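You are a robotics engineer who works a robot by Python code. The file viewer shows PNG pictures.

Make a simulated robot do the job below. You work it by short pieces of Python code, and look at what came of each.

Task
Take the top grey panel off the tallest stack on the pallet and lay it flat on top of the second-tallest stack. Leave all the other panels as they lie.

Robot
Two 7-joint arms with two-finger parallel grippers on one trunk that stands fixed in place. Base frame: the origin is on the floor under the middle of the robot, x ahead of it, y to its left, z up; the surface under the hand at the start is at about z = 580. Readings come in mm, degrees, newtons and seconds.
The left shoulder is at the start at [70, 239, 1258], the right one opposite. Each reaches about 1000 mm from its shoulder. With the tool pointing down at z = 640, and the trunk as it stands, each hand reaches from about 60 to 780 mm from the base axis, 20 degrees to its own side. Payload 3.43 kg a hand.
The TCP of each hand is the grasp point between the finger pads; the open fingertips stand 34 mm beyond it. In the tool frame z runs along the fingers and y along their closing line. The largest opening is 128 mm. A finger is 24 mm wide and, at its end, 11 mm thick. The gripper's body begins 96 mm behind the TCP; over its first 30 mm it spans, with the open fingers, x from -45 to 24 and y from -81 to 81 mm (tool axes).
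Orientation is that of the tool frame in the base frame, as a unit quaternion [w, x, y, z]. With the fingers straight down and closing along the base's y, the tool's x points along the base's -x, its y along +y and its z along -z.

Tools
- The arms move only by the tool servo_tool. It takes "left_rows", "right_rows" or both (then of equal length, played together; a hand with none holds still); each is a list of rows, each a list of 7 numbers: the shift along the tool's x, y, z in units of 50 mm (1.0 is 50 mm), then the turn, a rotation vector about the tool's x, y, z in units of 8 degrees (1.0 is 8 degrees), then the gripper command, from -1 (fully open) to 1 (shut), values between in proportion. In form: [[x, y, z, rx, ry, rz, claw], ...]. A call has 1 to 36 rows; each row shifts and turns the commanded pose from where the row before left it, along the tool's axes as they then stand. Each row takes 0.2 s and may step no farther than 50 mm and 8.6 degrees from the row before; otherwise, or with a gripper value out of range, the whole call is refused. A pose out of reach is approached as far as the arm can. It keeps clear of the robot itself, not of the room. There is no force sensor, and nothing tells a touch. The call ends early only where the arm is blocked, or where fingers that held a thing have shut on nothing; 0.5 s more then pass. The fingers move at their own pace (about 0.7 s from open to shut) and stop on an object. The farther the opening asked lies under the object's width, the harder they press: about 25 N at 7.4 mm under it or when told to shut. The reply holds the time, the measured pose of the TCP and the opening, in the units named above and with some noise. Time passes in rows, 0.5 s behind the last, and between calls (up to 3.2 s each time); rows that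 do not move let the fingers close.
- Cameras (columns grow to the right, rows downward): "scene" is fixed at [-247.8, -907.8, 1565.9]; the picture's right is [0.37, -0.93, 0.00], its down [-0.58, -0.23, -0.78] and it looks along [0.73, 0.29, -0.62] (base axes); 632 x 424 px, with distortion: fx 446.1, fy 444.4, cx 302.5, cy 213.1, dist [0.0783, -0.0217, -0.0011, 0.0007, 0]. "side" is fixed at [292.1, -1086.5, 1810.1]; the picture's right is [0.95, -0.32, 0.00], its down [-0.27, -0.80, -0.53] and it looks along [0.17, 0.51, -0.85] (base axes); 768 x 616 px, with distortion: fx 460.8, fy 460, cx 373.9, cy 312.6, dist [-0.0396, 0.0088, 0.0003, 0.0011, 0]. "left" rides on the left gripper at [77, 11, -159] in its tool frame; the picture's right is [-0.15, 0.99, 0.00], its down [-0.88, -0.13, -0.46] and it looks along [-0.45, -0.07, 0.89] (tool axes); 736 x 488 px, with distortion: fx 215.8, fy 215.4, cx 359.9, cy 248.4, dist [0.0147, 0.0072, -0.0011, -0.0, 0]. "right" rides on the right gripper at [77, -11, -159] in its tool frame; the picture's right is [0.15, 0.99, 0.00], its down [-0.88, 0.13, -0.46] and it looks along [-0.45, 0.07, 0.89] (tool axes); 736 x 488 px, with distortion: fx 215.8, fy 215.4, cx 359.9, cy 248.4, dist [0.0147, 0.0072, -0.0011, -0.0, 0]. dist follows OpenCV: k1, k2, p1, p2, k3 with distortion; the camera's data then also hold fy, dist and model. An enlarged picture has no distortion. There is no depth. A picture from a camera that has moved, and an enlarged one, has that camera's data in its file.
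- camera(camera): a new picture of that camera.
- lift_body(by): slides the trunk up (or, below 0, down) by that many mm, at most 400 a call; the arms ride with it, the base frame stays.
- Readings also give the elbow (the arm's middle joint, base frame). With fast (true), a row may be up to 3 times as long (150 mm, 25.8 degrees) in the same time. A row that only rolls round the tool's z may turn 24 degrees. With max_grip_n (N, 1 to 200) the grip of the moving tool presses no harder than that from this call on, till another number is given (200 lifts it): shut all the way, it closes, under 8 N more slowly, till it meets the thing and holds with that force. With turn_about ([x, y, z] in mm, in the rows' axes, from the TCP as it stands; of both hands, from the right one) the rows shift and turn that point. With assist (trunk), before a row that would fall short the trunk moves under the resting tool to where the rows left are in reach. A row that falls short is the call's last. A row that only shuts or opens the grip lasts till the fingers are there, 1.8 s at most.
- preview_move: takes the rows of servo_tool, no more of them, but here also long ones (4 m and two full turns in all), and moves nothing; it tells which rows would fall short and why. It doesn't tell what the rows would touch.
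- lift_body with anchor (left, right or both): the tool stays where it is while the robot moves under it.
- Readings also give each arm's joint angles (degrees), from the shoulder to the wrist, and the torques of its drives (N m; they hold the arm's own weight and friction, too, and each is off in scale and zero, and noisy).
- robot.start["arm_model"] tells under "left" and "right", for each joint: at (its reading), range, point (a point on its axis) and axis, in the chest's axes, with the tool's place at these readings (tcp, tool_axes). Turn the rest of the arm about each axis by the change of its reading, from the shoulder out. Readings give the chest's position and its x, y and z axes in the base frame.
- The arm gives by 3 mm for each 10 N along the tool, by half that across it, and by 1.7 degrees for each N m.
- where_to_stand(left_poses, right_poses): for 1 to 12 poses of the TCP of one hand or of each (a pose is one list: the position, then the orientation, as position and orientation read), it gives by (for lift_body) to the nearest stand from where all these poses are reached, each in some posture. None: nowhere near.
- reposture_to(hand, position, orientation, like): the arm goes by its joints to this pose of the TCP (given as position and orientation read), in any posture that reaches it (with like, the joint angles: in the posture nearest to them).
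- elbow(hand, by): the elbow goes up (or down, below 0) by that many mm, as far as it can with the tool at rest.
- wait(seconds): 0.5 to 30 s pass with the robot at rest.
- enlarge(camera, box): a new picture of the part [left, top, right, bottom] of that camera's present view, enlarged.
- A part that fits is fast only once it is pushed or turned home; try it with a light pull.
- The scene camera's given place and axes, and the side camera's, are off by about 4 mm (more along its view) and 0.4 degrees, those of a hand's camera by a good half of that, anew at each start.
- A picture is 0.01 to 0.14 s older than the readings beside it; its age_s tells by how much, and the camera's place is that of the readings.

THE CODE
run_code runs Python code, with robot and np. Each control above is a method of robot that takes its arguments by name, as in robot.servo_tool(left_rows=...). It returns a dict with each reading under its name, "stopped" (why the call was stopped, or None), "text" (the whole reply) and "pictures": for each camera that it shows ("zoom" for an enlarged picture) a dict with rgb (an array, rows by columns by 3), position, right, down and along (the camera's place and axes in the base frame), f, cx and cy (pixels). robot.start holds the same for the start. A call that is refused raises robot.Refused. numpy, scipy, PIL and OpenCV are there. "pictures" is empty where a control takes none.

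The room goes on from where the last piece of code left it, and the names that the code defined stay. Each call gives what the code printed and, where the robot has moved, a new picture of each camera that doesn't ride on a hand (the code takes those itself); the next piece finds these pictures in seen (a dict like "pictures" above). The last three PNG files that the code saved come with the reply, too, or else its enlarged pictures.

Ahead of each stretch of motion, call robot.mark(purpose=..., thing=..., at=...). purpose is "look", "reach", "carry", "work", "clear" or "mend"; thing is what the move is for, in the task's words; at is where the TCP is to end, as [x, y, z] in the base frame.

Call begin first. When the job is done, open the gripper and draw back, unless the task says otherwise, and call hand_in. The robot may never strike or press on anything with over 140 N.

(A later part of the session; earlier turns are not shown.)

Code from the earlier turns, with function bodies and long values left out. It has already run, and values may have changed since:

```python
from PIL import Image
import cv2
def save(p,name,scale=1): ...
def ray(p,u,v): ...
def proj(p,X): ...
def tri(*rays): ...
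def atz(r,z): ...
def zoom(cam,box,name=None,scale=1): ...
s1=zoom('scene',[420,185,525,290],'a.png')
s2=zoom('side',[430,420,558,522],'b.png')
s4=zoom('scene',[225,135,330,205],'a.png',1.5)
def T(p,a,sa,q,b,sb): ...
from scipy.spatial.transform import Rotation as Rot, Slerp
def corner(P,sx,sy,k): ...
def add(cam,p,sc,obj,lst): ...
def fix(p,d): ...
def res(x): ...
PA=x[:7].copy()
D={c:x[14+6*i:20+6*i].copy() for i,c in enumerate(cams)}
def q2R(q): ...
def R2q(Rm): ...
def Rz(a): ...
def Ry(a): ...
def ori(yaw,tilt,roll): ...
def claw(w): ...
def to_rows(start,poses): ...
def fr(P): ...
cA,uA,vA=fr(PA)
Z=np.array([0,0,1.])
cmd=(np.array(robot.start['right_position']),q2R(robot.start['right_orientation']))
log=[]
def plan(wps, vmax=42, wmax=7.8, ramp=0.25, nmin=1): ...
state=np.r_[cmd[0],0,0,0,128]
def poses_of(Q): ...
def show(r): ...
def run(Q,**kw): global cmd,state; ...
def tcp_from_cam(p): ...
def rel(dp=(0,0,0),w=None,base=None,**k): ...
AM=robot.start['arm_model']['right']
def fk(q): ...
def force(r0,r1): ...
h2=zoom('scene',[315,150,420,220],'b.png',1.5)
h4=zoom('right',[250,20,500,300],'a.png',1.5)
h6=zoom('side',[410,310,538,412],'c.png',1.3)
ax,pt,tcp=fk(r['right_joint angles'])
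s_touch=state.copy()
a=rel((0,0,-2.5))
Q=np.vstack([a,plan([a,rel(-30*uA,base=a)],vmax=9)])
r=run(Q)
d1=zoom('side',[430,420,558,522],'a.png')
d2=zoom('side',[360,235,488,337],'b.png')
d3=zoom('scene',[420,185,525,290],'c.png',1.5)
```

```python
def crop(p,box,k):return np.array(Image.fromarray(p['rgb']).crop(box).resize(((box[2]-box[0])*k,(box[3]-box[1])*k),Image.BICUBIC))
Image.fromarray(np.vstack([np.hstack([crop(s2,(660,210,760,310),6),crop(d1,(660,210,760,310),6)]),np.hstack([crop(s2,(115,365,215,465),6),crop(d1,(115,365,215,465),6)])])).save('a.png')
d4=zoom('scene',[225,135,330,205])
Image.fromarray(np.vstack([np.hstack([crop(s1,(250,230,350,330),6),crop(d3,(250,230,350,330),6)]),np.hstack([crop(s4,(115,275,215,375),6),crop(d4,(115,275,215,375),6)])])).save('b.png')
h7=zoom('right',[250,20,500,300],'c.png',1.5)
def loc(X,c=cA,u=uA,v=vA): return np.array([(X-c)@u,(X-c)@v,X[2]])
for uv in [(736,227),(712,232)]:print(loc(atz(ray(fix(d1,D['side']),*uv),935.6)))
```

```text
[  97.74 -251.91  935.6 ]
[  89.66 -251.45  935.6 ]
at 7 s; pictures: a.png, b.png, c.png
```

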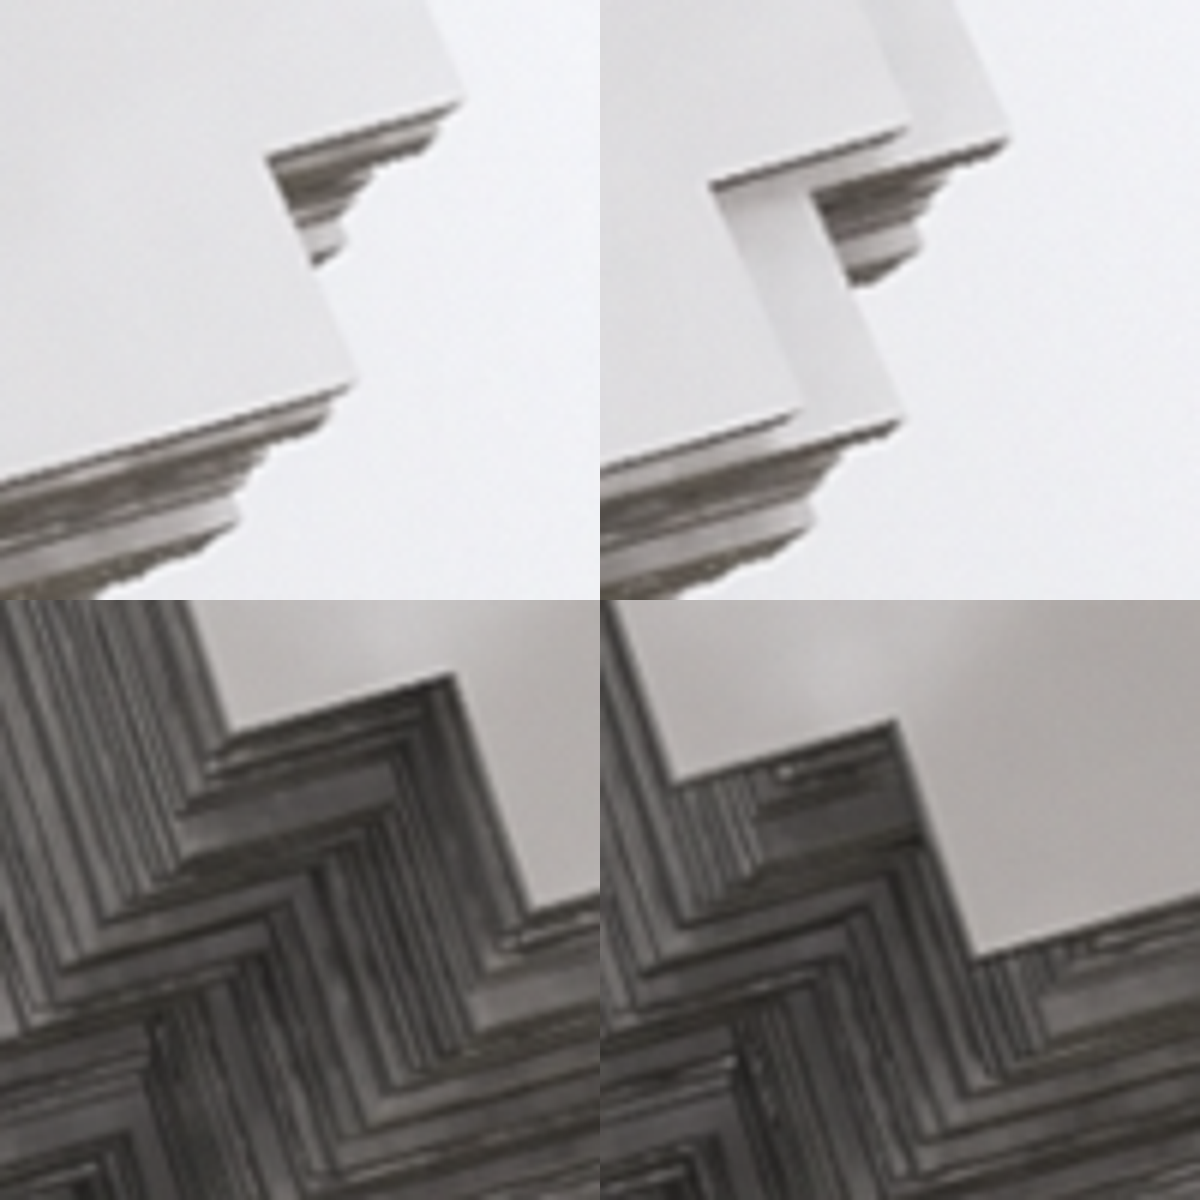

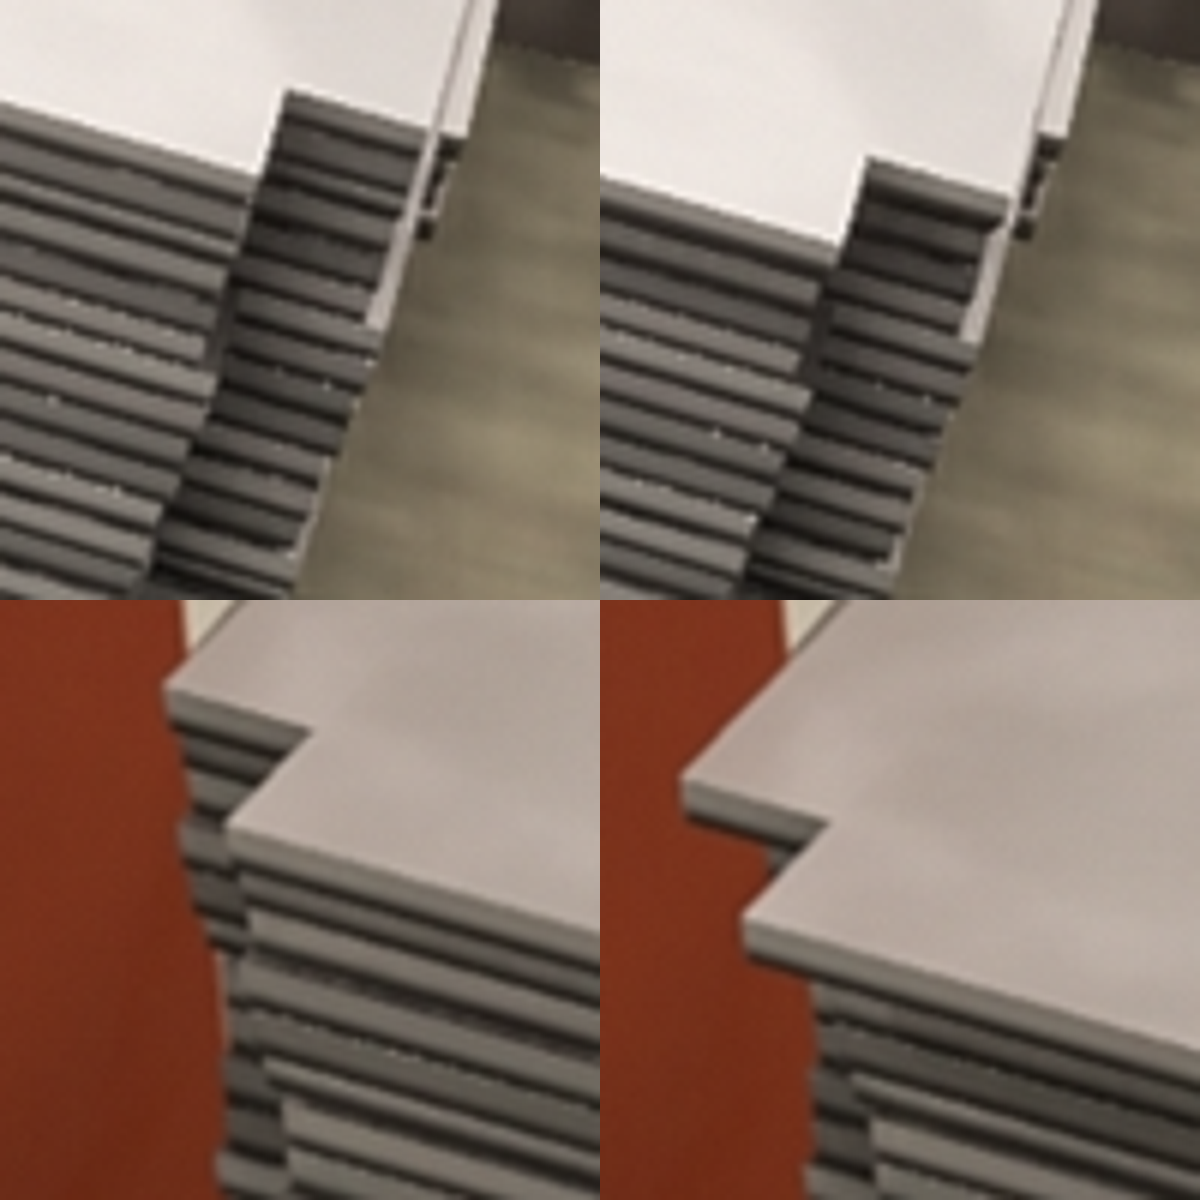

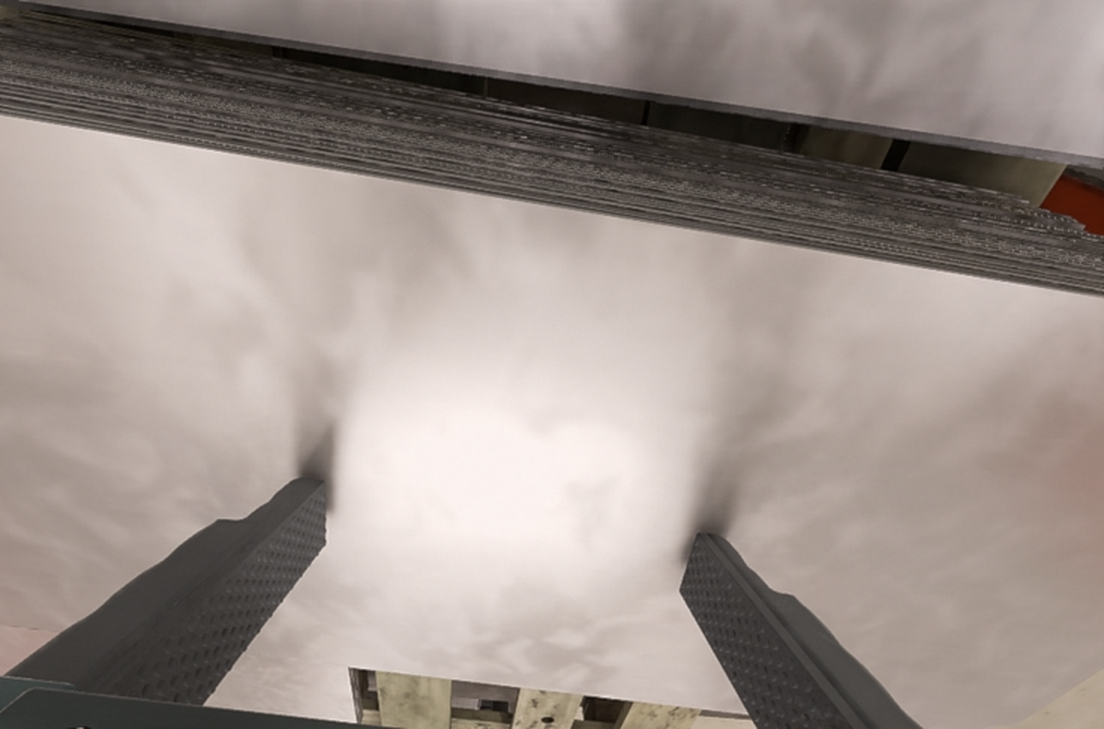

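```python
def diff(a,b):
    A=cv2.GaussianBlur(a['rgb'].astype(np.float32).mean(2),(0,0),.8);B=cv2.GaussianBlur(b['rgb'].astype(np.float32).mean(2),(0,0),.8)
    return np.clip(128+3*(B*A.mean()/B.mean()-A),0,255).astype(np.uint8)
Image.fromarray(diff(s2,d1)).resize((1152,921)).save('a.png');Image.fromarray(diff(s1,d3)).resize((1264,842)).save('b.png')
Image.fromarray(np.vstack([crop(s2,(510,220,760,430),3),crop(d1,(510,220,760,430),3)])).save('c.png')
```

```text
at 7 s; pictures: a.png, b.png, c.png
```

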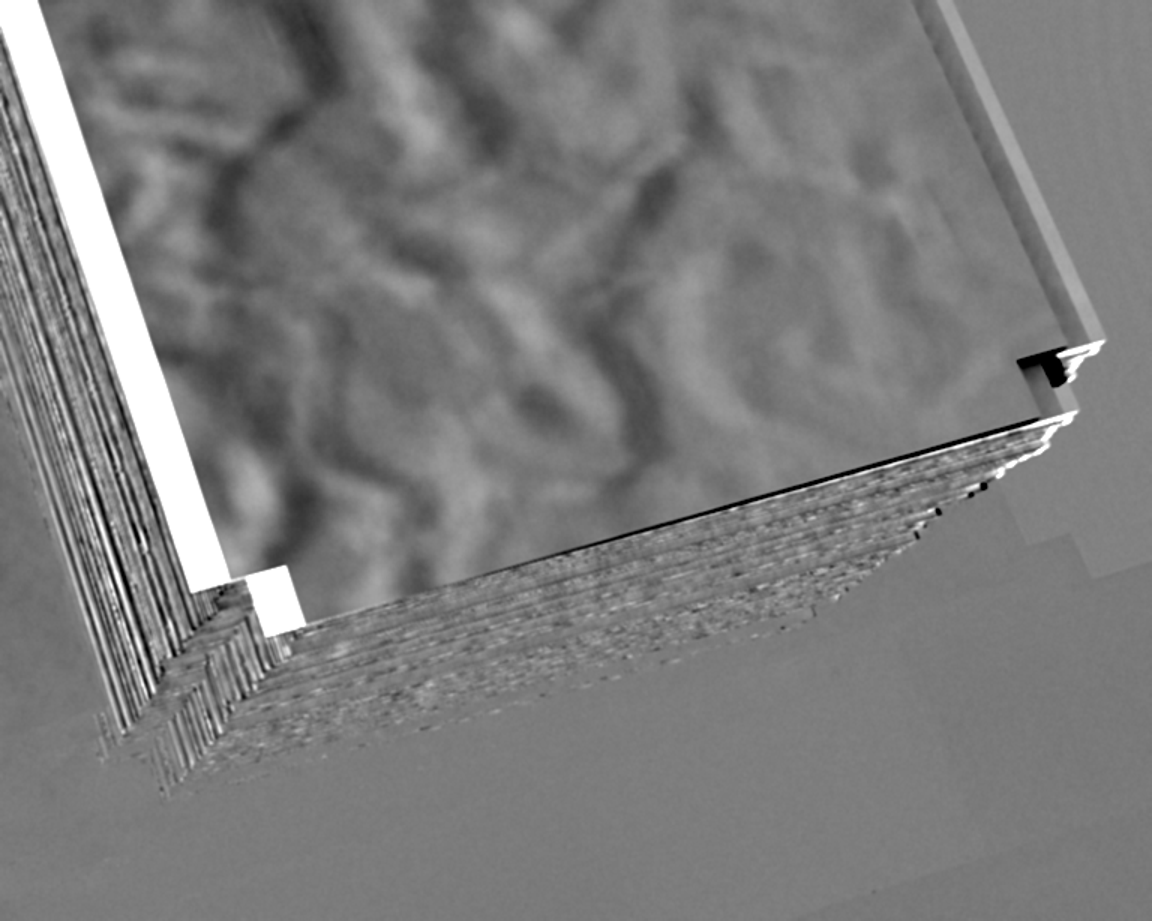

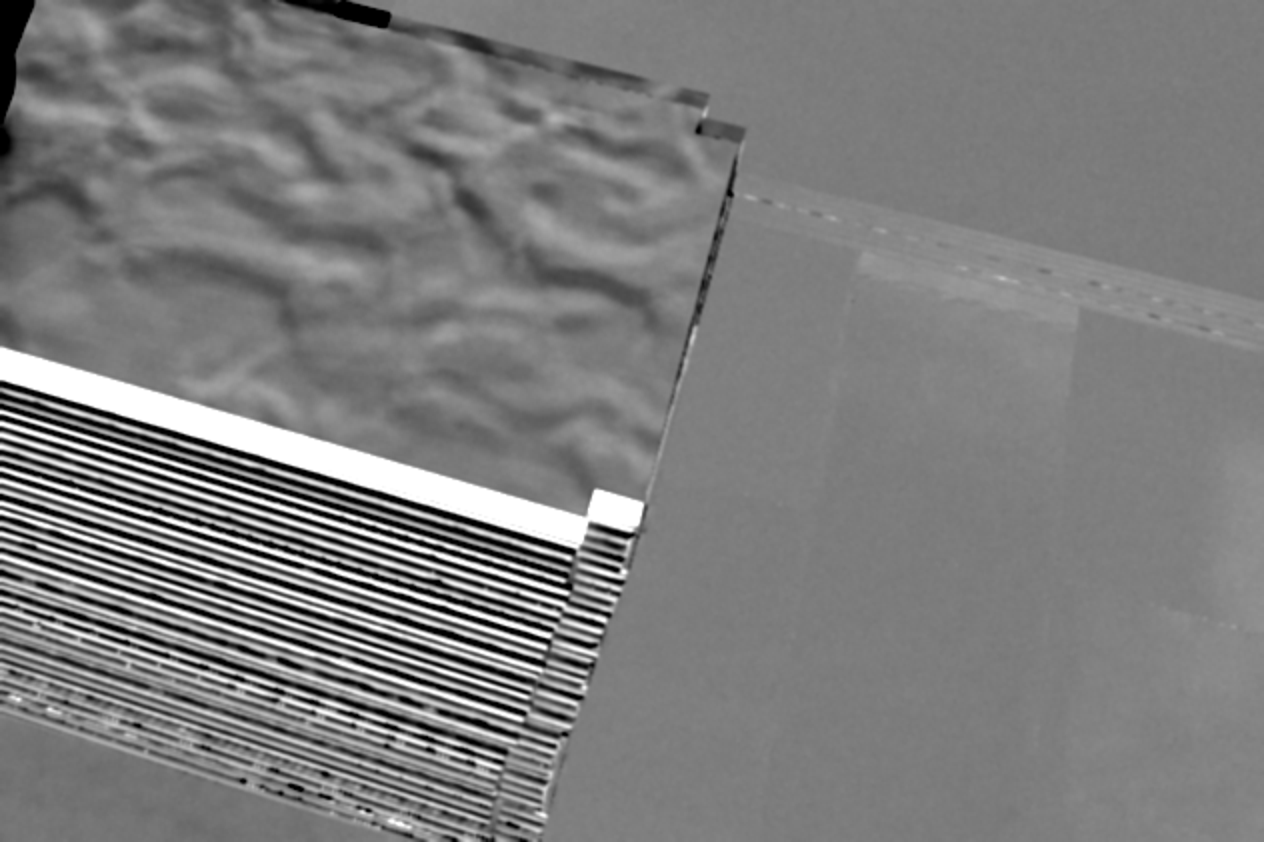

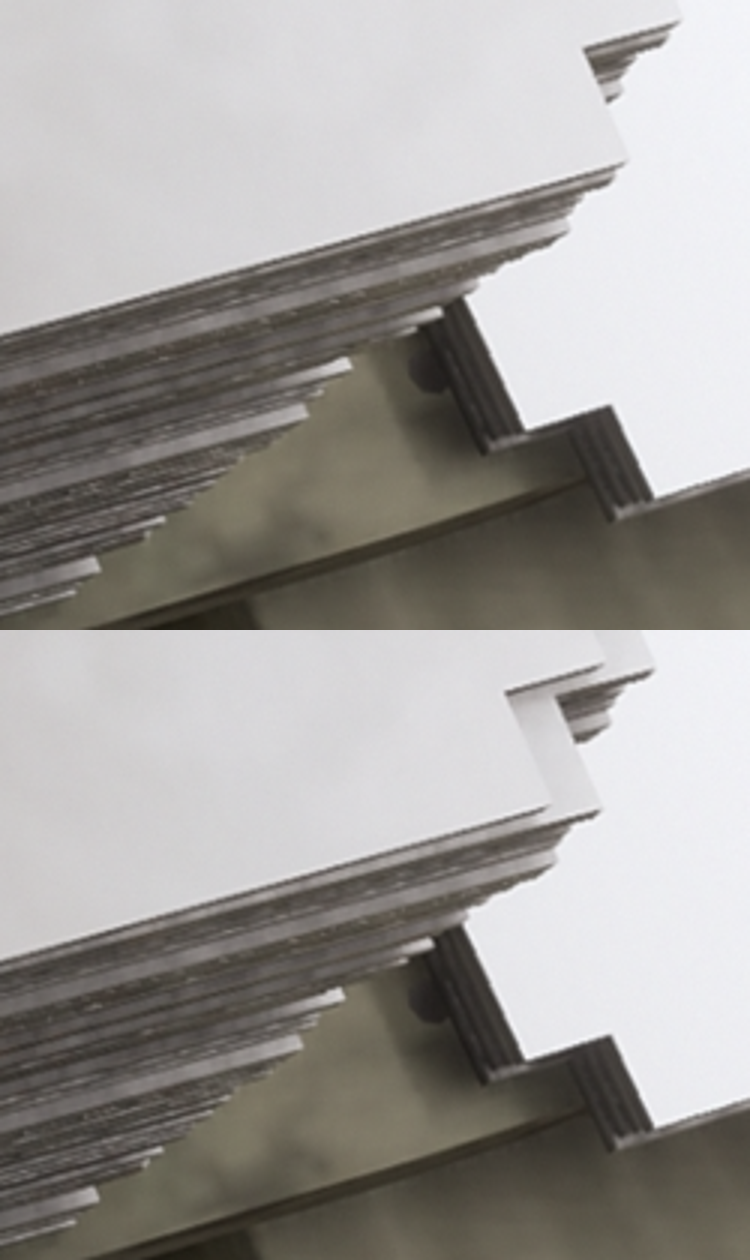

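```python
for uv in [(322,480),(698,533),(400,650),(700,687),(300,66),(800,158)]: print(loc(atz(ray(h4,uv[0]/1.5,uv[1]/1.5),935)))
print()
for uv in [(322,480),(698,533),(400,673),(700,709),(300,164),(800,246)]: print(loc(atz(ray(h7,uv[0]/1.5,uv[1]/1.5),935)))
print(loc(s_touch[:3]),loc(state[:3]))
for uv,zz in [((728,234),931.6),((610,127),931.6),((586,124),935.6)]:print(loc(atz(ray(fix(d1 if uv[0]>700 else d2,D['side']),*uv),zz)))
tg=rel(85*uA+Z*4,base=s_touch)
print(robot.preview_move(right_rows=to_rows(cmd,poses_of([tg,rel((5,0,-10),base=tg)])))['text'])
```

```text
[  9.36 -65.9  935.  ]
[  9.79  66.91 935.  ]
[101.29 -40.14 935.  ]
[101.91 102.98 935.  ]
[-97.25 -59.   935.  ]
[-97.22  49.26 935.  ]

[-16.13 -65.54 935.  ]
[-16.11  66.14 935.  ]
[ 94.81 -40.13 935.  ]
[ 94.67 109.72 935.  ]
[-105.18  -60.89  935.  ]
[-106.31   56.52  935.  ]
[ 12.    -0.   965.58] [-18.    -0.   963.08]
[  96.03 -252.68  931.6 ]
[ 98.33 251.73 931.6 ]
[ 87.7  252.72 935.6 ]
right hand would fall short: row 1, 2 (row 1: joint 1, 5 at its end (1 is at the shoulder); short by 9.0 mm and 0.0 degrees; another posture of the arm reaches the last pose; with assist the robot looks for a place from which the rows are in reach)
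at 7 s; pictures: scene, side
```

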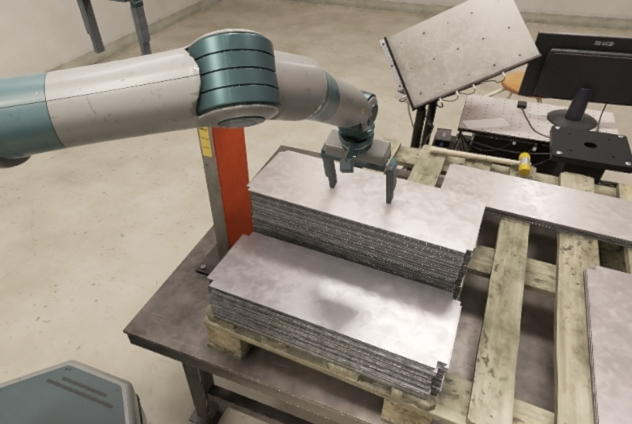

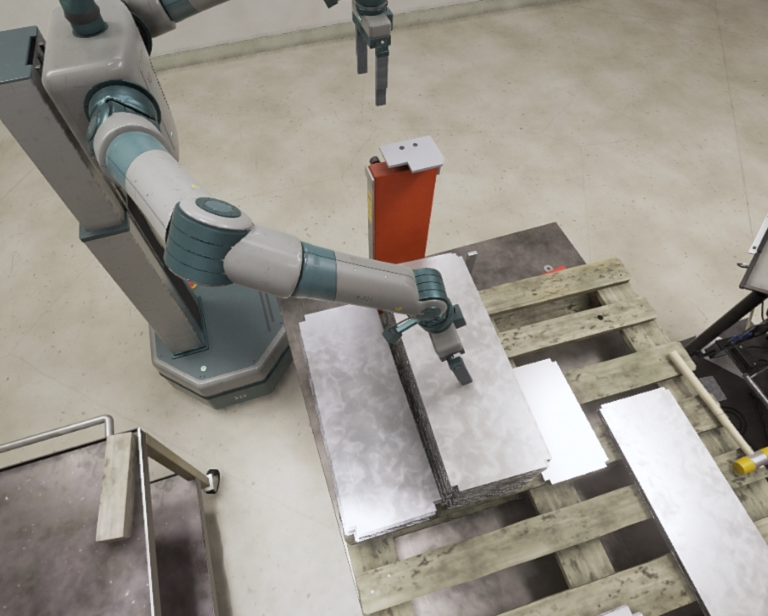

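```python
def tipoff(t): t=np.radians(t);return (34*np.sin(t)-12*np.cos(t))*uA-(34*np.cos(t)+12*np.sin(t))*Z
def tip_pose(u,z,t):
    # cmd pose for the low tip corner at commanded (u, z equivalent at tilt 20)
    p=cA+uA*u;p[2]=z
    return np.r_[p+tipoff(20)-tipoff(t),PA[3],t,0,128]
for t in (25,30,35,40):
    Q=plan([state,rel(Z*12+uA*3),tip_pose(75,979,t),tip_pose(99,969,t),tip_pose(100,962,t)],vmax=35)
    print(t,len(Q),robot.preview_move(right_rows=to_rows(cmd,poses_of(Q)))['text'])
```

```text
25 6 right hand would fall short: row 6 (row 6: joint 1, 5 at its end (1 is at the shoulder); short by 5.0 mm and 0.0 degrees; another posture of the arm reaches the last pose; with assist the robot looks for a place from which the rows are in reach)
30 6 every row is in reach
35 6 every row is in reach
40 6 every row is in reach
at 7 s; pictures: scene, side
```

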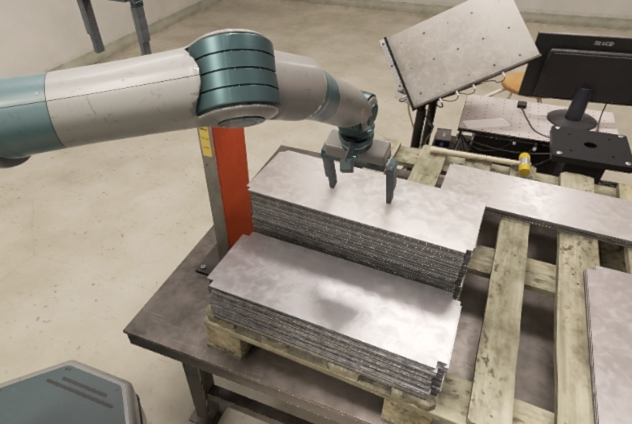

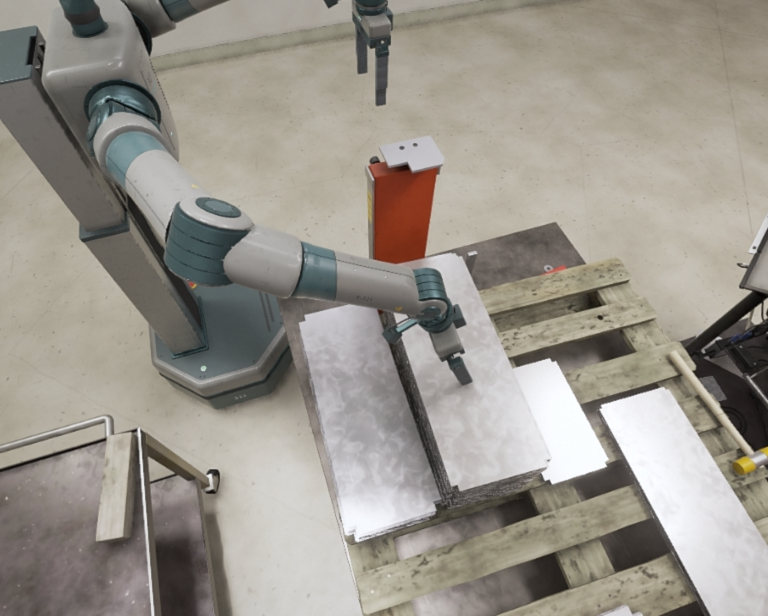

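```python
tg=tip_pose(100,965,32)
robot.mark(purpose='mend',thing='top grey panel of the tallest stack',at=[float(a) for a in tg[:3]])
a=rel(Z*8+uA*3)
b=tip_pose(100,970,32)
Q=np.vstack([a,plan([a,tip_pose(15,980,23),tip_pose(82,979,31),b],vmax=34),tg])
r=run(Q)
k1=zoom('right',[260,170,460,270],'a.png',1.5)
k2=zoom('side',[455,320,535,384],'b.png',1.3)
k3=zoom('scene',[320,135,425,205],'c.png',1.8)
k4=zoom('side',[430,420,558,522])
```

```text
t 8.5 stopped None pos [ 691.4 -730.   967.2] err [-1.    0.78  3.06] rot err [ 0.3  -0.2   0.13] w 128.2
 q [-65.4, 118.5, 25.0, 61.4, 138.1, -29.4, -22.0] tau [17.49, 10.38, 7.78, -4.22, -0.07, 0.26, 0.12] elbow [278.2, -608.7, 1321.8] chest [5.6, -3.2, 1257.6]
at 8 s; pictures: scene, side, a.png, b.png, c.png
```

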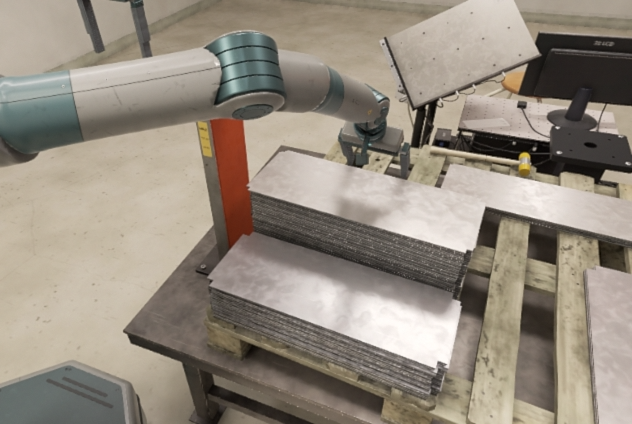

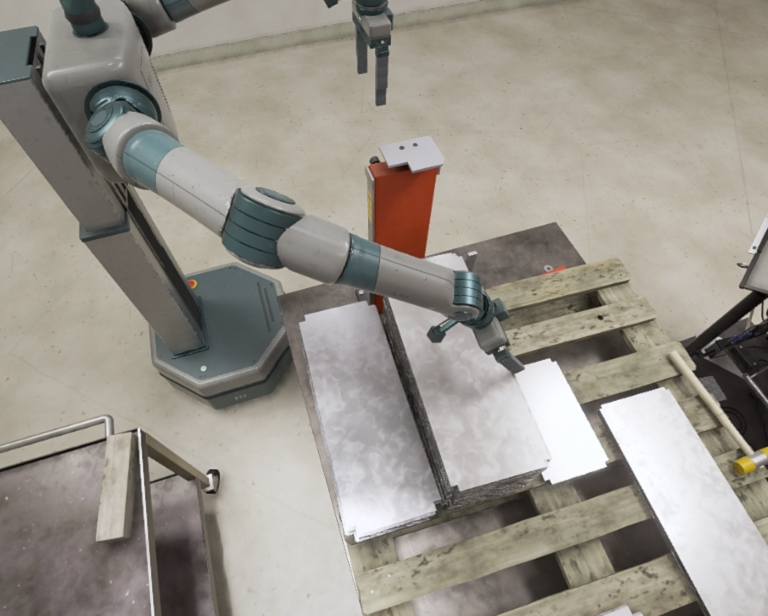

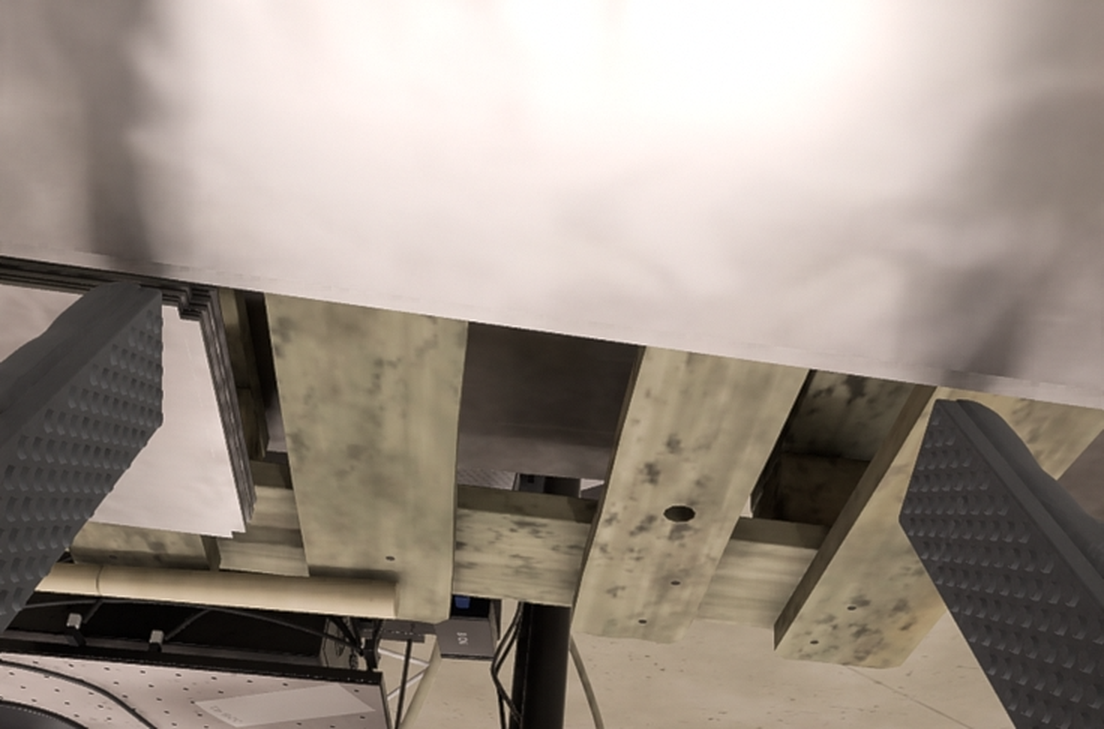

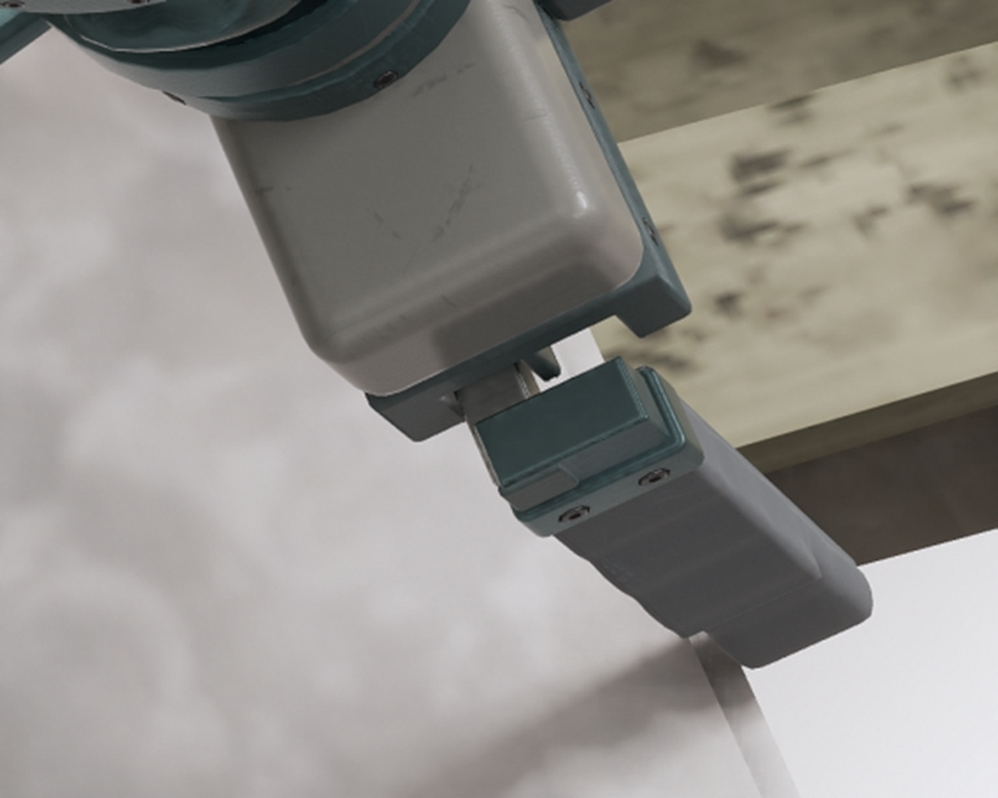

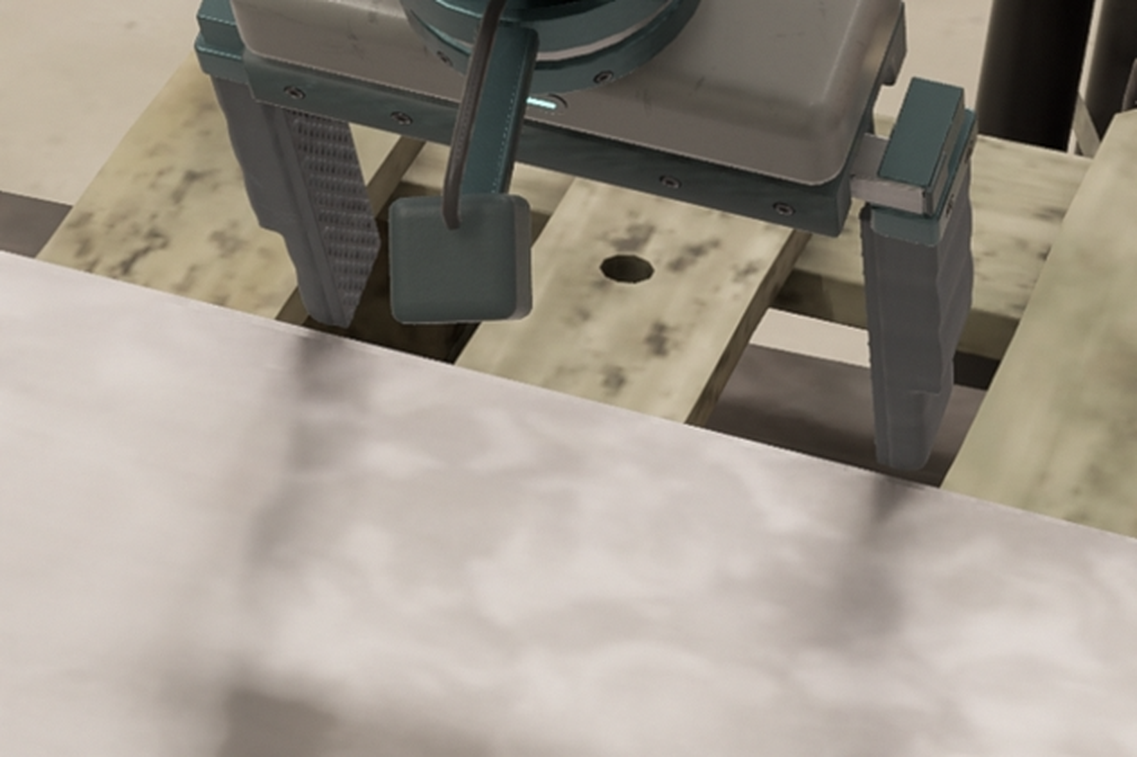

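```python
def T2(p,a,sa,q,b,sb):
    X,e=tri(ray(fix(p,D['scene']),(a[0]+.5)/sa-.5,(a[1]+.5)/sa-.5),ray(fix(q,D['side']),(b[0]+.5)/sb-.5,(b[1]+.5)/sb-.5));return X,e[0]
for args in [(h2,(708,430),1.5,h6,(509,568),1.3),(k3,(915,469),1.8,k2,(756,668),1.3),(h2,(740,97),1.5,h6,(419,412),1.3),(k3,(927,188),1.8,k2,(503,485),1.3)]:
    X,e_=T2(*args);print(loc(X),e_)
X0=T2(h2,(740,97),1.5,h6,(419,412),1.3)[0];X1=T2(k3,(927,188),1.8,k2,(503,485),1.3)[0]
Ra=q2R(log[1]['right_orientation']);Rb=q2R(log[3]['right_orientation'])
ft=Ra.inv().apply(X0-np.array([610,-723.5,969]));print(ft,X1-Rb.apply(ft))
print(loc(atz(ray(fix(k2,D['side']),712/1.3,690/1.3),935.6)),loc(atz(ray(fix(k2,D['side']),752/1.3,690/1.3),931.6)))
print(tcp_from_cam(robot.camera(camera='right')['pictures']['right'])[0])
Image.fromarray(diff(s2,k4)).save('a.png')
```

```text
[  9.77 -70.71 934.25] 0.43496744861562203
[ 98.28 -72.01 933.97] 0.5572615814106225
[ -40.62  -76.59 1066.41] 0.3164173200260569
[  22.29  -78.48 1052.53] 0.19269203965257
[  13.75  -78.11 -108.72] [ 691.55 -730.48  968.26]
[ 88.74 -75.1  935.6 ] [ 96.92 -75.34 931.6 ]
[ 691.65 -729.61  967.3 ]
at 8 s; pictures: a.png
```

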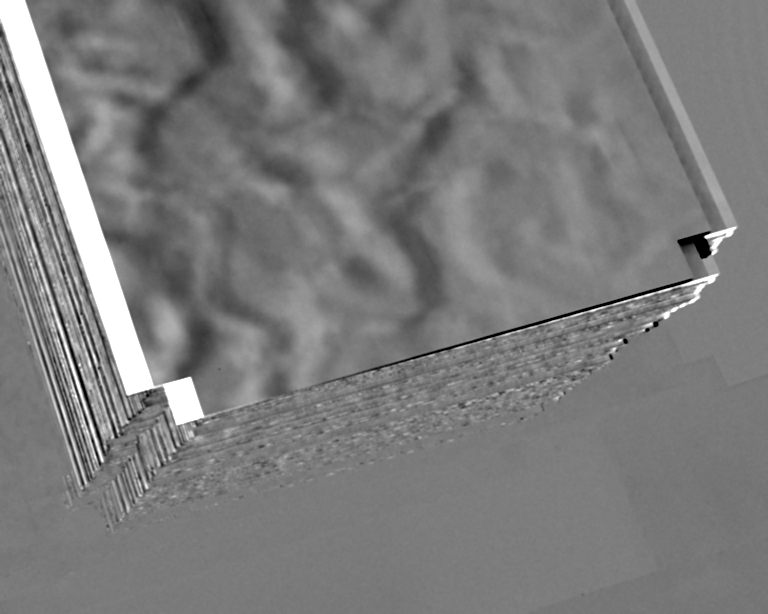

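```python
s_hook=state.copy()
robot.mark(purpose='work',thing='top grey panel of the tallest stack',at=[float(a) for a in state[:3]-71*uA-3.3*Z])
a=rel(-3*uA-1.3*Z);b=rel(-6*uA-3.3*Z)
Q=np.vstack([a,b,plan([b,rel(-24*uA,base=b)],vmax=10)])
r=run(Q)
k5=zoom('side',[440,320,568,422],'a.png',1.2)
k6=zoom('side',[420,420,558,522],'b.png',1.2)
k7=zoom('right',[260,170,460,270],'c.png',1.5)
```

```text
t 10.1 stopped None pos [ 664.2 -726.6  965.8] err [1.73 2.04 4.96] rot err [-0.05 -0.55  0.04] w 128.2
 q [-58.7, 115.6, 18.8, 69.1, 132.8, -25.5, -17.8] tau [12.56, 9.68, 4.87, -1.88, -0.27, -1.33, 0.16] elbow [253.1, -620.9, 1332.8] chest [5.9, -3.0, 1257.6]
at 10 s; pictures: scene, side, a.png, b.png, c.png
```

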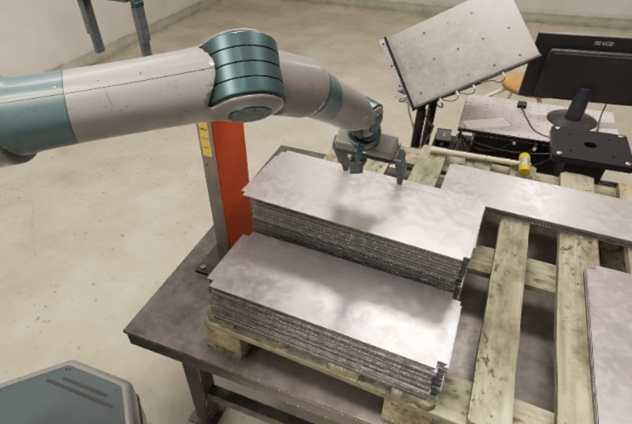

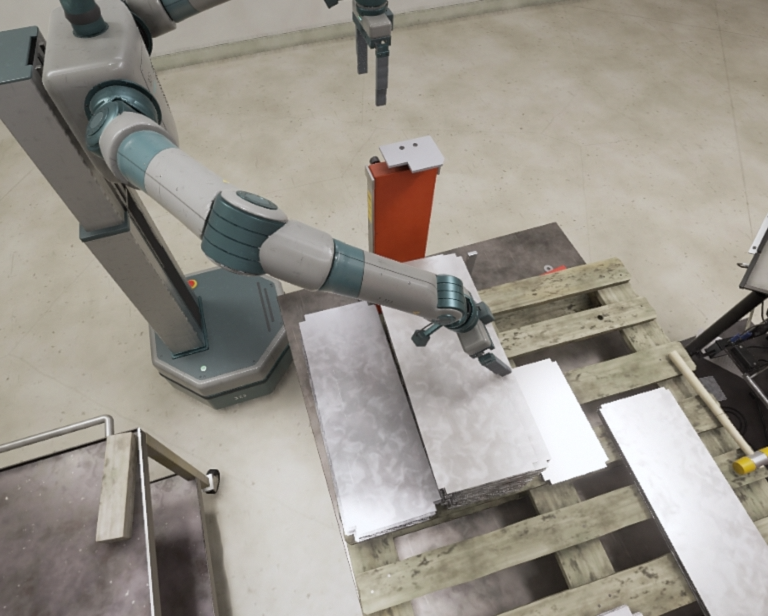

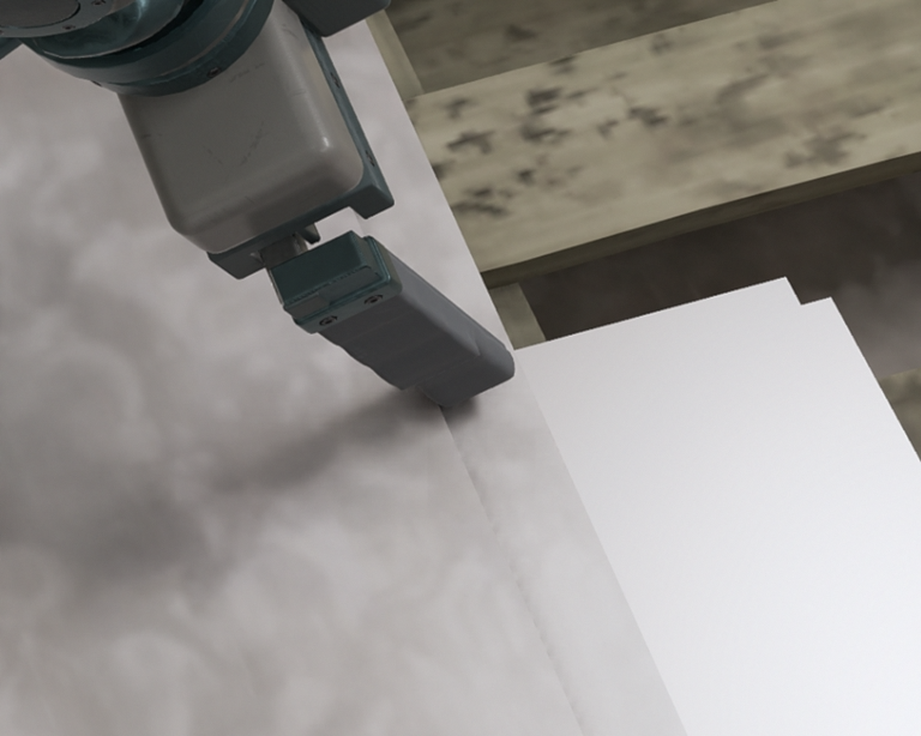

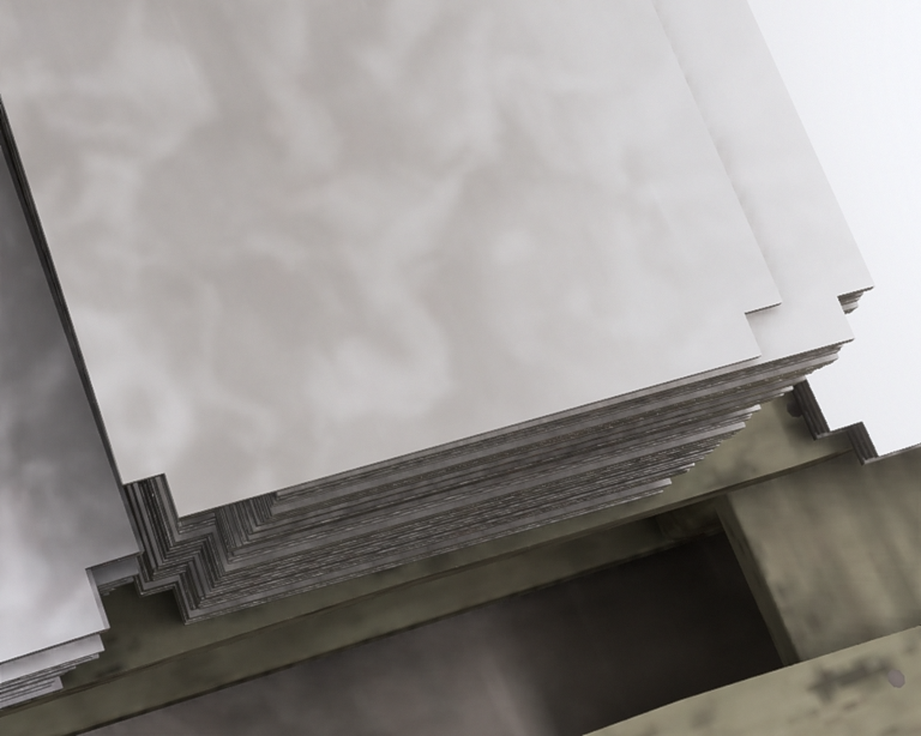

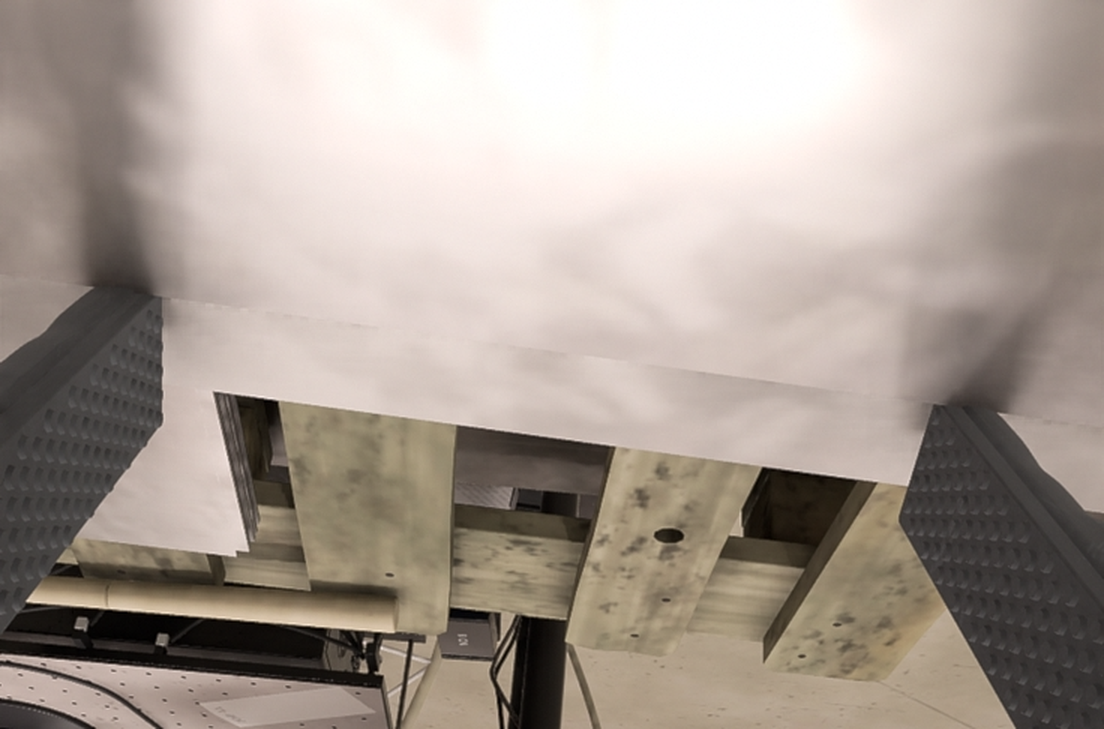

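```python
def S(p,uv,sc,z,cam='side'): return atz(ray(fix(p,D[cam]),(uv[0]+.5)/sc-.5,(uv[1]+.5)/sc-.5),z)
f=loc(S(k6,(781,303),1.2,935.6));print(f,loc(S(k6,(874,287),1.2,931.6)),loc(S(k6,(122,484),1.2,935.6)))
d=f[0]-25;print(d)
assert 35<d<50
Q=plan([state,rel(-d*uA-.4*Z)],vmax=15)
r=run(Q)
k8=zoom('side',[400,420,558,532],'a.png',1.4)
k9=zoom('scene',[220,145,325,215],'b.png',1.5)
k10=zoom('scene',[420,200,525,290],'c.png',1.5)
```

```text
[  65.48 -250.55  935.6 ] [  94.65 -252.38  931.6 ] [-130.56 -250.65  935.6 ]
40.481961723332475
t 11.4 stopped None pos [ 625.  -724.8  965. ] err [2.9  0.95 4.56] rot err [-0.22 -0.65  0.23] w 128.1
 q [-48.4, 112.2, 9.4, 77.2, 126.1, -22.9, -12.9] tau [11.13, 13.13, 4.71, -1.25, -0.22, -1.1, 0.26] elbow [214.7, -635.8, 1344.0] chest [6.3, -2.2, 1258.1]
at 11 s; pictures: scene, side, a.png, b.png, c.png
```

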